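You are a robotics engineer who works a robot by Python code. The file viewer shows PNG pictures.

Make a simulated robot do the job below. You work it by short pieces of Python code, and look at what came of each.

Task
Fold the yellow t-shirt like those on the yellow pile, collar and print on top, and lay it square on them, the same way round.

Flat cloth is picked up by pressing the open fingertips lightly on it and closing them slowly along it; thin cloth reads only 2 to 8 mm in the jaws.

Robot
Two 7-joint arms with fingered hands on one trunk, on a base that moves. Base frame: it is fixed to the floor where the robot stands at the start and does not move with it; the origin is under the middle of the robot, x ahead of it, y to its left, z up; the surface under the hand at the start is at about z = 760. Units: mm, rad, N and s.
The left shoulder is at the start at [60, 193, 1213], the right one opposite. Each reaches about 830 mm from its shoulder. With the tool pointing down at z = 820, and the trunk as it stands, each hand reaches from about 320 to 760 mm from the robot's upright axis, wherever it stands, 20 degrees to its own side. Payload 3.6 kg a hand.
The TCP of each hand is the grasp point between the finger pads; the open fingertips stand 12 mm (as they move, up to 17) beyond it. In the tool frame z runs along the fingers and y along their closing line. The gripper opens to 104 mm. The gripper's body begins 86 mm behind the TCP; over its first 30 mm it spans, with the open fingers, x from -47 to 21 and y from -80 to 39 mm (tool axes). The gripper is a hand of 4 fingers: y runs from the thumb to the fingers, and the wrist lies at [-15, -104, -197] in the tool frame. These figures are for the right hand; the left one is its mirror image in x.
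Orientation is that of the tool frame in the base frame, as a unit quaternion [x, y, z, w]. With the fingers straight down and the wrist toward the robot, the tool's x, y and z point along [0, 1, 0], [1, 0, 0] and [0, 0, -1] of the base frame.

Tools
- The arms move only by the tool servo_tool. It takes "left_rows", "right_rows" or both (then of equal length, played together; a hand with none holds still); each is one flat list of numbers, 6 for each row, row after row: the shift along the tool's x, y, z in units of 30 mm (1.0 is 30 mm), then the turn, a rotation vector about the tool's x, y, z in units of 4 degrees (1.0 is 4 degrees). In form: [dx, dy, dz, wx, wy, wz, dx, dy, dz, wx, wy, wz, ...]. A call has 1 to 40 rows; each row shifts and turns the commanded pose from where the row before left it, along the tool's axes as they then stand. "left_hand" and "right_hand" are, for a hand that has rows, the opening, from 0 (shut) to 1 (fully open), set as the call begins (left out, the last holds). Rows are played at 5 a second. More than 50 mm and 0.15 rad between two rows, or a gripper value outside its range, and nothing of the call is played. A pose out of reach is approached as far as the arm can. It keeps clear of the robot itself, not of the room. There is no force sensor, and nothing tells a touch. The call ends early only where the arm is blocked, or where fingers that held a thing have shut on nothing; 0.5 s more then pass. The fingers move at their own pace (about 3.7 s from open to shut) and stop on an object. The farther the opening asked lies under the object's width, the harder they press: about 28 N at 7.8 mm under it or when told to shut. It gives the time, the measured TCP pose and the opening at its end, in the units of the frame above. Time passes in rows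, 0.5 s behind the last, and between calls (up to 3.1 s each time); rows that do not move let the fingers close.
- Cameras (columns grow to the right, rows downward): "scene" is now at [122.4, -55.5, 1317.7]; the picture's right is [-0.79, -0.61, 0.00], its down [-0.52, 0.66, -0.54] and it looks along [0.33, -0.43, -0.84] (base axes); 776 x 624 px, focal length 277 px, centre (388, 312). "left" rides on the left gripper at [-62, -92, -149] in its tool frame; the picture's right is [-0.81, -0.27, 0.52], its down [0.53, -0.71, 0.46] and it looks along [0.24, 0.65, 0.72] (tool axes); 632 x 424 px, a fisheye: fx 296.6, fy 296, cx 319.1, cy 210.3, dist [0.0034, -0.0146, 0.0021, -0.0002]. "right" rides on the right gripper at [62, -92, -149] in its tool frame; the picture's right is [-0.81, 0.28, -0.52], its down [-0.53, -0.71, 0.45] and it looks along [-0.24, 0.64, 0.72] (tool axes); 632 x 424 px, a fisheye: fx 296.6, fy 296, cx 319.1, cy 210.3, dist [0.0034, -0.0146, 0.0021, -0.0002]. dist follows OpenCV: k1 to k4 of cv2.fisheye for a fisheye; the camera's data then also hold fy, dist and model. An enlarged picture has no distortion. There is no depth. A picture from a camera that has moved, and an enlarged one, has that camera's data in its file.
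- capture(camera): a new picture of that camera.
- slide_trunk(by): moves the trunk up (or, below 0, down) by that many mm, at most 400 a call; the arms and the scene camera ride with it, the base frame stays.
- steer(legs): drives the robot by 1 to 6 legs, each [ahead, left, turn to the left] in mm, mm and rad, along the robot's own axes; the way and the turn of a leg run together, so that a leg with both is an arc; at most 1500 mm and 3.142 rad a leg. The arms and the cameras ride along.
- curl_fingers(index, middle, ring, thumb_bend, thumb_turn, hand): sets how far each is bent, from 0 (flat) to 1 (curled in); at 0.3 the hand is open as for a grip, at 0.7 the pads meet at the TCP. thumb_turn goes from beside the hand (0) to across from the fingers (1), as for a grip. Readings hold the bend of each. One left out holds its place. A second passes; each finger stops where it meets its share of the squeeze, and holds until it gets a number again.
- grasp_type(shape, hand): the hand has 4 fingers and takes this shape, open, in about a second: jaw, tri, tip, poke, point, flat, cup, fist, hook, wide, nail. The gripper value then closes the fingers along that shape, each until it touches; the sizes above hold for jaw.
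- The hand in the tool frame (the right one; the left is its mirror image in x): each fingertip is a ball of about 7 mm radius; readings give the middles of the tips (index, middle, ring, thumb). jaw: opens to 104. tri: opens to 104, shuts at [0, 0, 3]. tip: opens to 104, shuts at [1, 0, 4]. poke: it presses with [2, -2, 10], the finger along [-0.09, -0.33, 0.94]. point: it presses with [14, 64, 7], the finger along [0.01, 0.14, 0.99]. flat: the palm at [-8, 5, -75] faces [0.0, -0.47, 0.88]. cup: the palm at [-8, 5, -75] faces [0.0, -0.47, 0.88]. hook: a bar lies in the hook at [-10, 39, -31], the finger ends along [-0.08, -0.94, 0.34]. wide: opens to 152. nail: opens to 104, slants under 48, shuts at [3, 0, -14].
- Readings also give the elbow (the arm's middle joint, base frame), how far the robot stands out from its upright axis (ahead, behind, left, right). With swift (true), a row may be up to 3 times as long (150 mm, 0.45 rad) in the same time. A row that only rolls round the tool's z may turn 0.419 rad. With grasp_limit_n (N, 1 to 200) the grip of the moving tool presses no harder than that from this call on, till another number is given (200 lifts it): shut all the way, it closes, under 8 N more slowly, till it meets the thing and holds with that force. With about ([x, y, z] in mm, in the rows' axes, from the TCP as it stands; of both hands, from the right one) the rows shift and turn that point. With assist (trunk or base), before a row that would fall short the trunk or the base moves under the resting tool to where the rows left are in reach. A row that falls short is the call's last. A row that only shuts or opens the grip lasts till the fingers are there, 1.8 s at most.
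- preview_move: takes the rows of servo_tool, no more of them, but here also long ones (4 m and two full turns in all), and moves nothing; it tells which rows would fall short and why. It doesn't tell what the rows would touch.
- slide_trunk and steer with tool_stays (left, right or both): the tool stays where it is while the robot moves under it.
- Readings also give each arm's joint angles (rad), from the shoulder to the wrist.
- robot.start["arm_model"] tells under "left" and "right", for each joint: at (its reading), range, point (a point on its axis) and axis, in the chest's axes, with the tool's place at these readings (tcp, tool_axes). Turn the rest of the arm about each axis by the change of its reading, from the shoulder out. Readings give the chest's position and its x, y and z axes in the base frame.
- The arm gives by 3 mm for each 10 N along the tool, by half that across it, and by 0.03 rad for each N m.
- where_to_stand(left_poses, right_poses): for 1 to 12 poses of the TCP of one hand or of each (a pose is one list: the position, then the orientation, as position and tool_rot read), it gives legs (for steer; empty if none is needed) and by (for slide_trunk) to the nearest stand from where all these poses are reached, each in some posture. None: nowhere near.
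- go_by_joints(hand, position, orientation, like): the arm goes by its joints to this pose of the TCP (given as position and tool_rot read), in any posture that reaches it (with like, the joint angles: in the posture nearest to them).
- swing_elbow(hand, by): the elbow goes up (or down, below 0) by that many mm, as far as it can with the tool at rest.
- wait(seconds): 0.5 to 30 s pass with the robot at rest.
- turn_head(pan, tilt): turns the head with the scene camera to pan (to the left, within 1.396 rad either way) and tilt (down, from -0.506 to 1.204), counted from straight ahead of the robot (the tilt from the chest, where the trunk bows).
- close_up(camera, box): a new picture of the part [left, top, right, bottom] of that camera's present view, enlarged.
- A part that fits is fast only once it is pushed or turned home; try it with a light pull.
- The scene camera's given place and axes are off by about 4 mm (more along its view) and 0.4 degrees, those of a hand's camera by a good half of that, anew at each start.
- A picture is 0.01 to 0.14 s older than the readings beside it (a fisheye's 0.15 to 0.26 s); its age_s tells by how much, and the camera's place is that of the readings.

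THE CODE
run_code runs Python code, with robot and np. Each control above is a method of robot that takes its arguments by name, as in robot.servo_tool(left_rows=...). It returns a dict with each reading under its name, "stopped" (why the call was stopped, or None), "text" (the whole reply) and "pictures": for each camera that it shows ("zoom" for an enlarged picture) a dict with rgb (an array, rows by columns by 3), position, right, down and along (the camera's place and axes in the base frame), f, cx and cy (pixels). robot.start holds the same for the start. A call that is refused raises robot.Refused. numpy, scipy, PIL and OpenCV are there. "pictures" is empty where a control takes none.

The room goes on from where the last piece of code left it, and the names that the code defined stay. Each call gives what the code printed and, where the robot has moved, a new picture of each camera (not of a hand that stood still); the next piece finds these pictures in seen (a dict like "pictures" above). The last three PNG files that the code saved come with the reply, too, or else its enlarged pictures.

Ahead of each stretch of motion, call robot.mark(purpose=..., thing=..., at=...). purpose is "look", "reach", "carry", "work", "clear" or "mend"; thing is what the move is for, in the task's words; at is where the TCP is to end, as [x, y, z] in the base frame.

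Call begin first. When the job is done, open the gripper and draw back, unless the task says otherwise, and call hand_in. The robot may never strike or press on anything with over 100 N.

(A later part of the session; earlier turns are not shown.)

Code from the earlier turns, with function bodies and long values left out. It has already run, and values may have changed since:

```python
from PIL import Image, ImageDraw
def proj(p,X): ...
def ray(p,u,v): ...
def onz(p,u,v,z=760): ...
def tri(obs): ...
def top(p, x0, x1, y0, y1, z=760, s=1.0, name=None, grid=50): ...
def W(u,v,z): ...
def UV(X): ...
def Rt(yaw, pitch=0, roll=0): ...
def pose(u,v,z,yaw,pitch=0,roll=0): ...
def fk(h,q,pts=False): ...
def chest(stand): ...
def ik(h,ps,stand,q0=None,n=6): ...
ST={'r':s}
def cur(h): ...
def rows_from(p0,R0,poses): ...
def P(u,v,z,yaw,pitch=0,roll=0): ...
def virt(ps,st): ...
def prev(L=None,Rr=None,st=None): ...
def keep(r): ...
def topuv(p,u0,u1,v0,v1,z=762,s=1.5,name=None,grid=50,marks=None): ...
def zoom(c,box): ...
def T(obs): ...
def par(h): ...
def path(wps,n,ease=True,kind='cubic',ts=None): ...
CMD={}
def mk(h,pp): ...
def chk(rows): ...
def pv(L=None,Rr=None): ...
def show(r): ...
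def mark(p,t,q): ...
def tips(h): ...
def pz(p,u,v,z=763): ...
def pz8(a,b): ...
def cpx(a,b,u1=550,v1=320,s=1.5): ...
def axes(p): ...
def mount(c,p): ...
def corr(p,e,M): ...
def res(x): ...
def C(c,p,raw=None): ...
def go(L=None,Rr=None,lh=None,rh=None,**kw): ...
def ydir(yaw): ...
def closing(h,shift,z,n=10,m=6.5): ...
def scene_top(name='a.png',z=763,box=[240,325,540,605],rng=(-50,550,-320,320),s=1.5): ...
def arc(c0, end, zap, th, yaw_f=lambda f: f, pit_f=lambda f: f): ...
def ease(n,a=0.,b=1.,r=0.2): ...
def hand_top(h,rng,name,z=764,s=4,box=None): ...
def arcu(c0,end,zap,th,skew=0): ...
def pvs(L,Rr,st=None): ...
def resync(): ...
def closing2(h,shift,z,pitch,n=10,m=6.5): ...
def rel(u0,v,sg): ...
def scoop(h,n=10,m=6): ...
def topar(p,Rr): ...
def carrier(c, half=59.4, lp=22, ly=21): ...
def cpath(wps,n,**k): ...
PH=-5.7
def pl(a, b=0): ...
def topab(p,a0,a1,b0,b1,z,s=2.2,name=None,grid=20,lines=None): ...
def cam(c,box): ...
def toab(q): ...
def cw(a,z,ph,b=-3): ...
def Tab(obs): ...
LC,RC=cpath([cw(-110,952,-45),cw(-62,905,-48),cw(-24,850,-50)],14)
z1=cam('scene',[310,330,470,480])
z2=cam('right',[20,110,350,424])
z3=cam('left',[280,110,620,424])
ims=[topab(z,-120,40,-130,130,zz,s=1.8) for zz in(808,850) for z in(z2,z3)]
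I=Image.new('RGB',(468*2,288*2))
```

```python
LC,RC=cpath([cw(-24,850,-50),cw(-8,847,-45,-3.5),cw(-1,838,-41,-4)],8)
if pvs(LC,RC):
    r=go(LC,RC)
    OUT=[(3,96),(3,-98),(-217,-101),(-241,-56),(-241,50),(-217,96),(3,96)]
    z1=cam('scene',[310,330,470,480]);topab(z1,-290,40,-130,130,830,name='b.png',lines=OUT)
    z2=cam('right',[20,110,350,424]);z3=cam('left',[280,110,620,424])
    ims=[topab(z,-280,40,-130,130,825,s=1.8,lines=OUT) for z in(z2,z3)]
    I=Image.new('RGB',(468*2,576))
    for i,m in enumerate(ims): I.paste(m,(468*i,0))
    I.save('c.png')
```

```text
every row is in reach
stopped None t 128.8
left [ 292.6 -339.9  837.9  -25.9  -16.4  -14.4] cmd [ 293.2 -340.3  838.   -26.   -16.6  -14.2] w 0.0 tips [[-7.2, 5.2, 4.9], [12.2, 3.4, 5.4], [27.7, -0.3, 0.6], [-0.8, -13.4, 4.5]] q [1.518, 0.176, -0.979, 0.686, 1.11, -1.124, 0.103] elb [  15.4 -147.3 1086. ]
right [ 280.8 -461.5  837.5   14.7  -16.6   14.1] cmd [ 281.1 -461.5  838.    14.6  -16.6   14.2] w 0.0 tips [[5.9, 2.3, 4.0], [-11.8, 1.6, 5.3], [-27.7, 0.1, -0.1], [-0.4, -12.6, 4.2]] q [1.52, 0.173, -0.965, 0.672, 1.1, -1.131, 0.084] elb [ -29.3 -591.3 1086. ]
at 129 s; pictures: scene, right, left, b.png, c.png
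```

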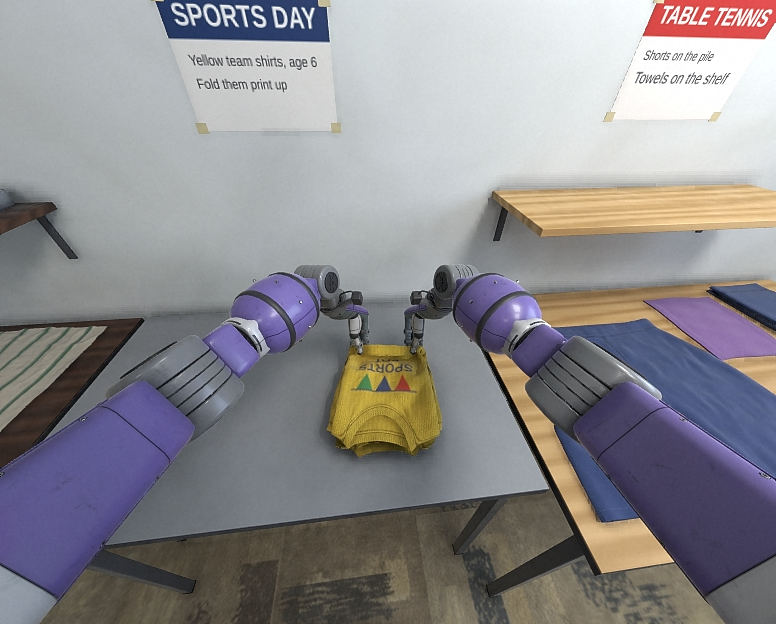

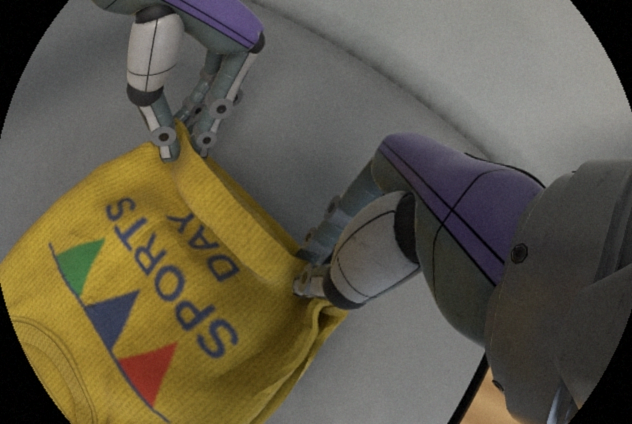

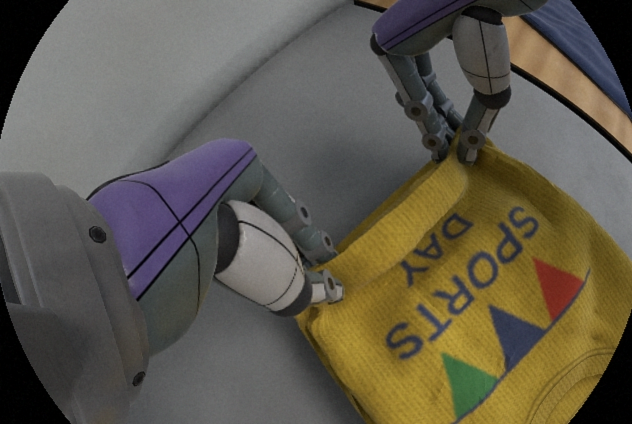

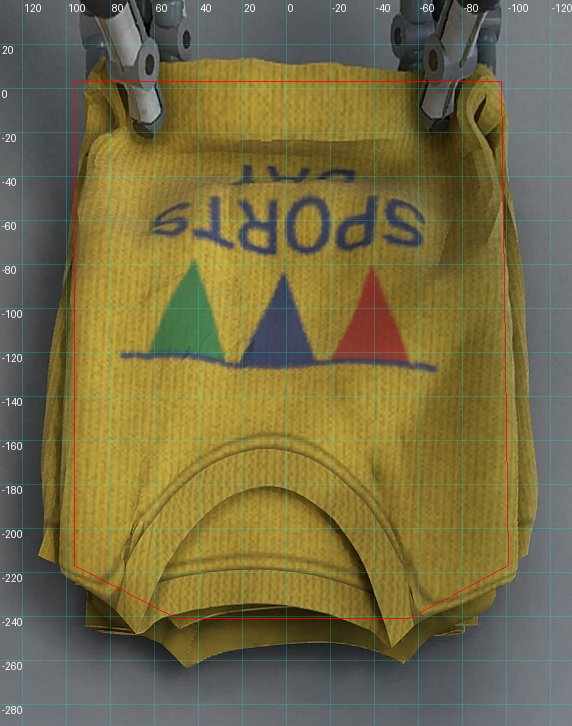

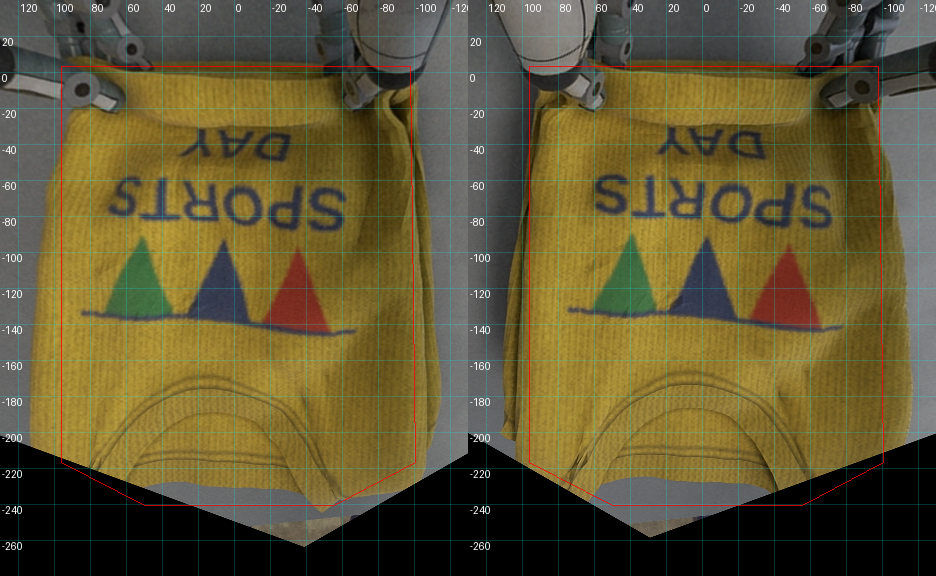

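```python
pts=[cw(-1,838,-41,-4),cw(1,838,-40,-4),cw(4,838,-39,-4),cw(7,838,-38,-4),cw(10,838,-37,-4),cw(12,839,-36,-4),cw(15,842,-35,-4),cw(19,850,-34,-4),cw(22,864,-33,-4),cw(22,884,-31,-4)]
o=[carrier(q,half=60.9) for q in pts];L=[a for a,b in o];Rr=[b for a,b in o]
Lz=pl(-130,190)+[985,PH-30,0,0];Rz=pl(-130,-190)+[985,PH+30,0,0]
L+=list(path([L[-1],pl(-10,85)+[940,PH-23,-4,-6],Lz],13,ease=False,ts=[0,0.28,1]));Rr+=list(path([Rr[-1],pl(-10,-93)+[940,PH+23,-4,6],Rz],13,ease=False,ts=[0,0.28,1]))
print(chk(mk('left',L)),chk(mk('right',Rr)))
if pvs(L,Rr):
    mark('clear','the folded yellow t-shirt on the pile',Lz)
    r=go(L,Rr,0.6,0.6)
    z1=cam('scene',[310,330,470,480]);Image.fromarray(z1['rgb']).save('a.png');topab(z1,-290,40,-130,130,830,name='b.png',lines=OUT)
```

```text
(np.float64(20.0), np.float64(0.035)) (np.float64(20.1), np.float64(0.035))
every row is in reach
stopped None t 135.2
left [ 177.1 -194.8  985.   -35.7    0.    -0.3] cmd [ 178.  -195.   985.   -35.7    0.     0. ] w 62.1 tips [[-6.5, 37.5, 3.5], [10.7, 39.8, 3.2], [27.6, 39.2, 1.6], [-0.6, -40.3, 3.2]] q [1.377, 1.03, -0.906, 1.997, 1.14, -1.187, 0.332] elb [ -88.7   88.8 1123. ]
right [ 139.9 -572.6  985.    24.3    0.     0.2] cmd [ 140.3 -573.1  985.    24.3    0.     0. ] w 61.4 tips [[5.8, 38.1, 4.1], [-10.8, 38.3, 4.0], [-26.8, 39.2, -0.3], [0.0, -39.4, 3.3]] q [1.332, 0.993, -0.841, 1.997, 1.114, -1.227, 0.323] elb [-174.5 -797.3 1112. ]
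at 135 s; pictures: scene, right, left, a.png, b.png
```

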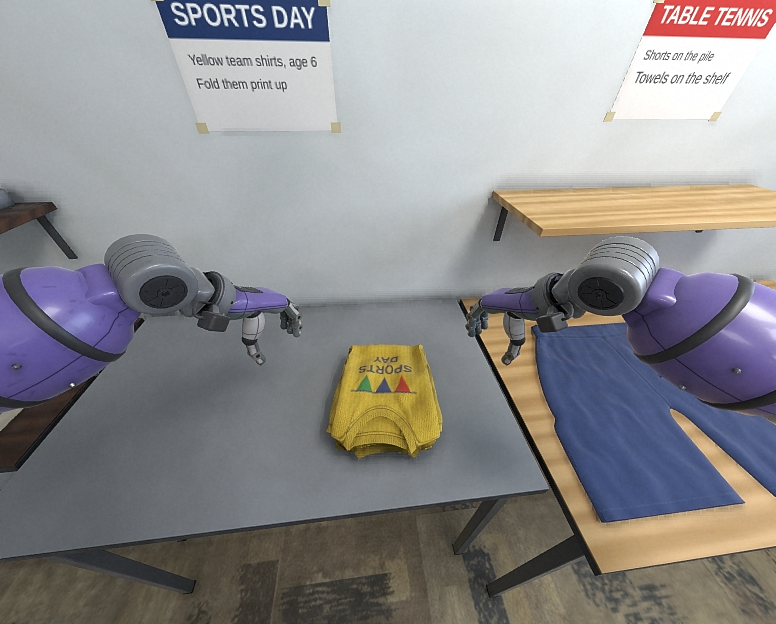

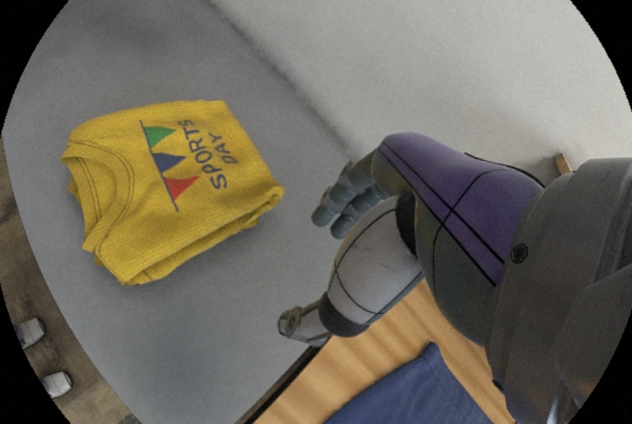

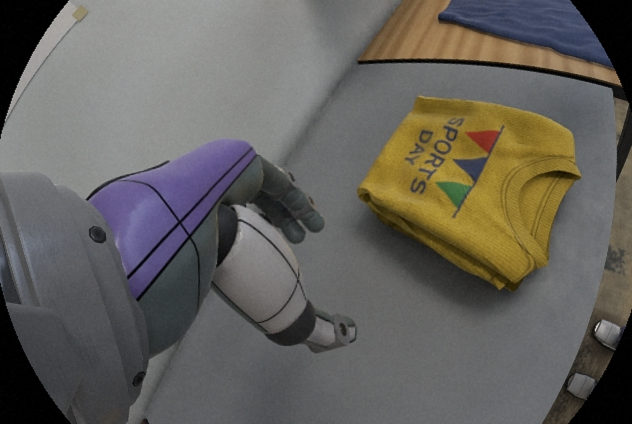

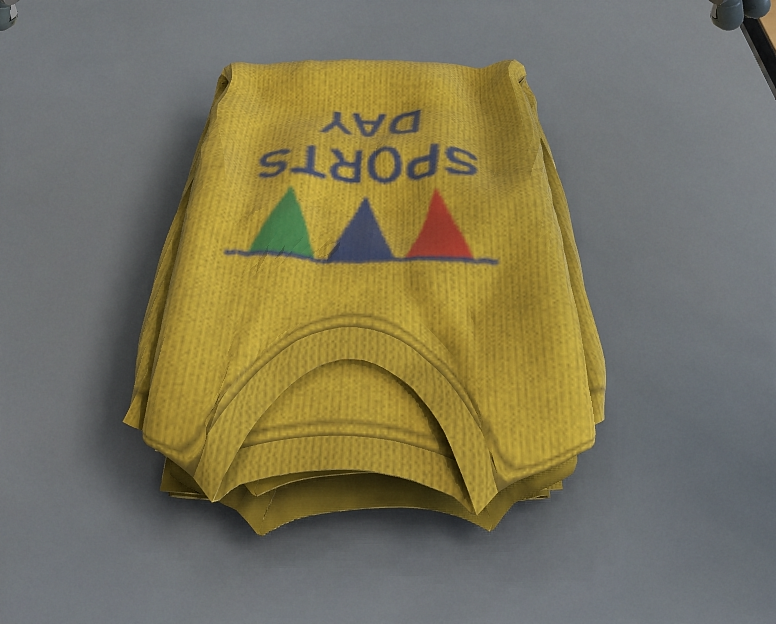

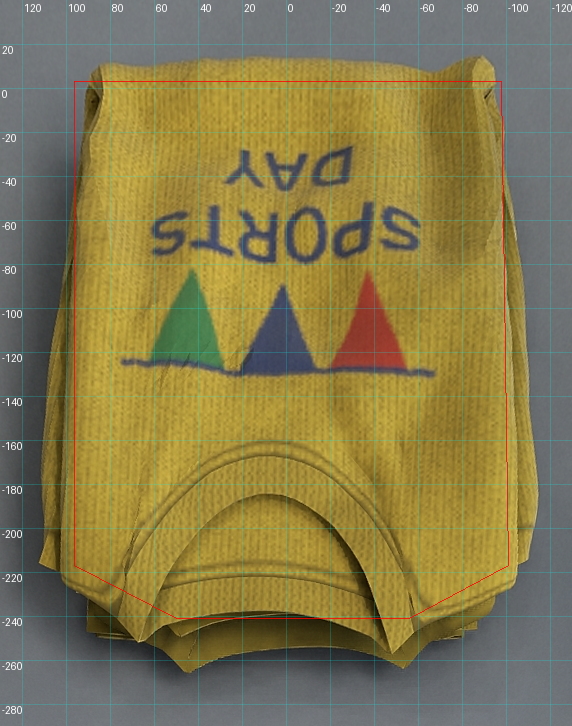

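```python
z2=cam('right',[50,70,300,320]);z3=cam('left',[345,65,595,315])
Image.fromarray(z2['rgb']).save('a.png');Image.fromarray(z3['rgb']).save('b.png')
ims=[topab(z,-290,40,-140,140,830,s=1.8,lines=OUT) for z in(z2,z3)]
I=Image.new('RGB',(504*2,594))
for i,m in enumerate(ims): I.paste(m,(504*i,0))
I.save('c.png')
```

```text
at 135 s; pictures: a.png, b.png, c.png
```

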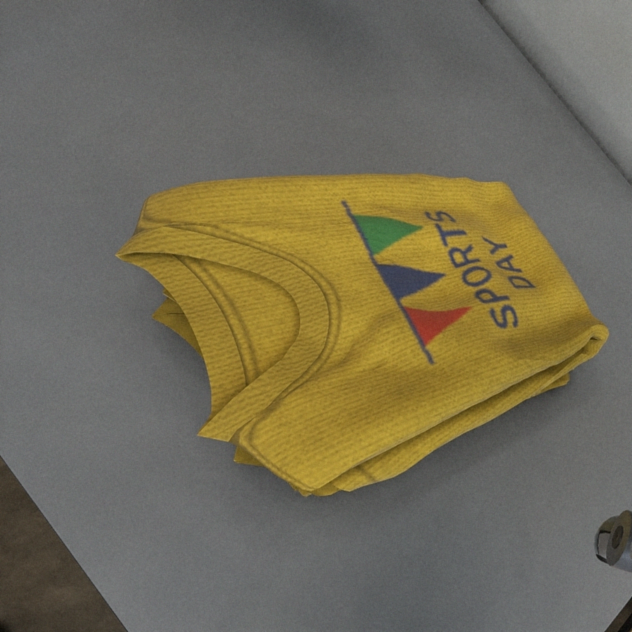

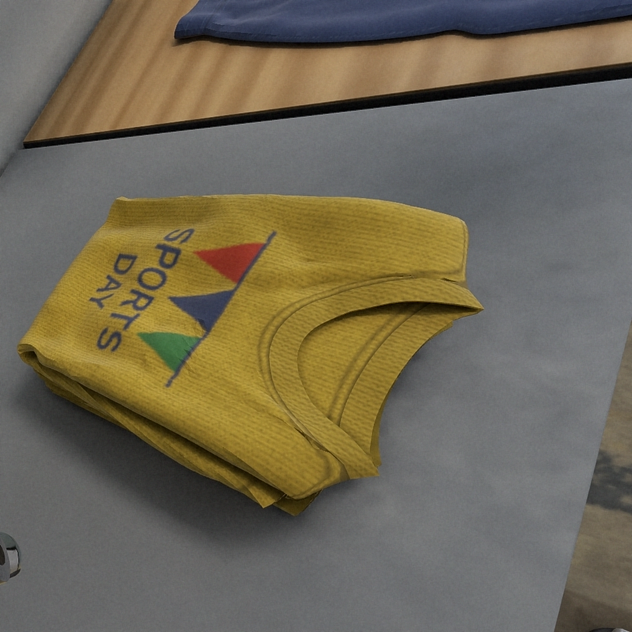

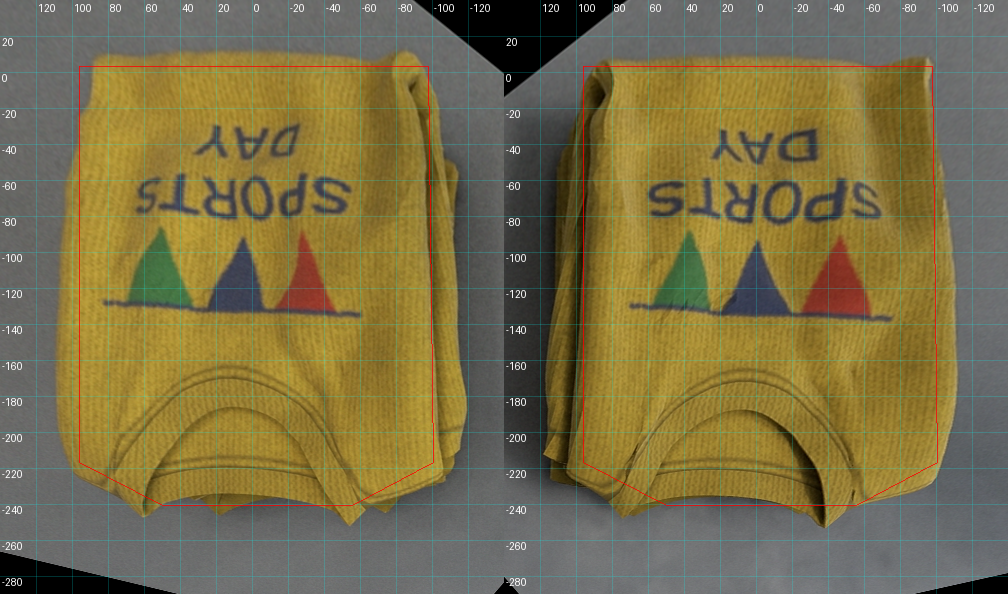

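Request:
hand_in()

```text
Handed in.
```

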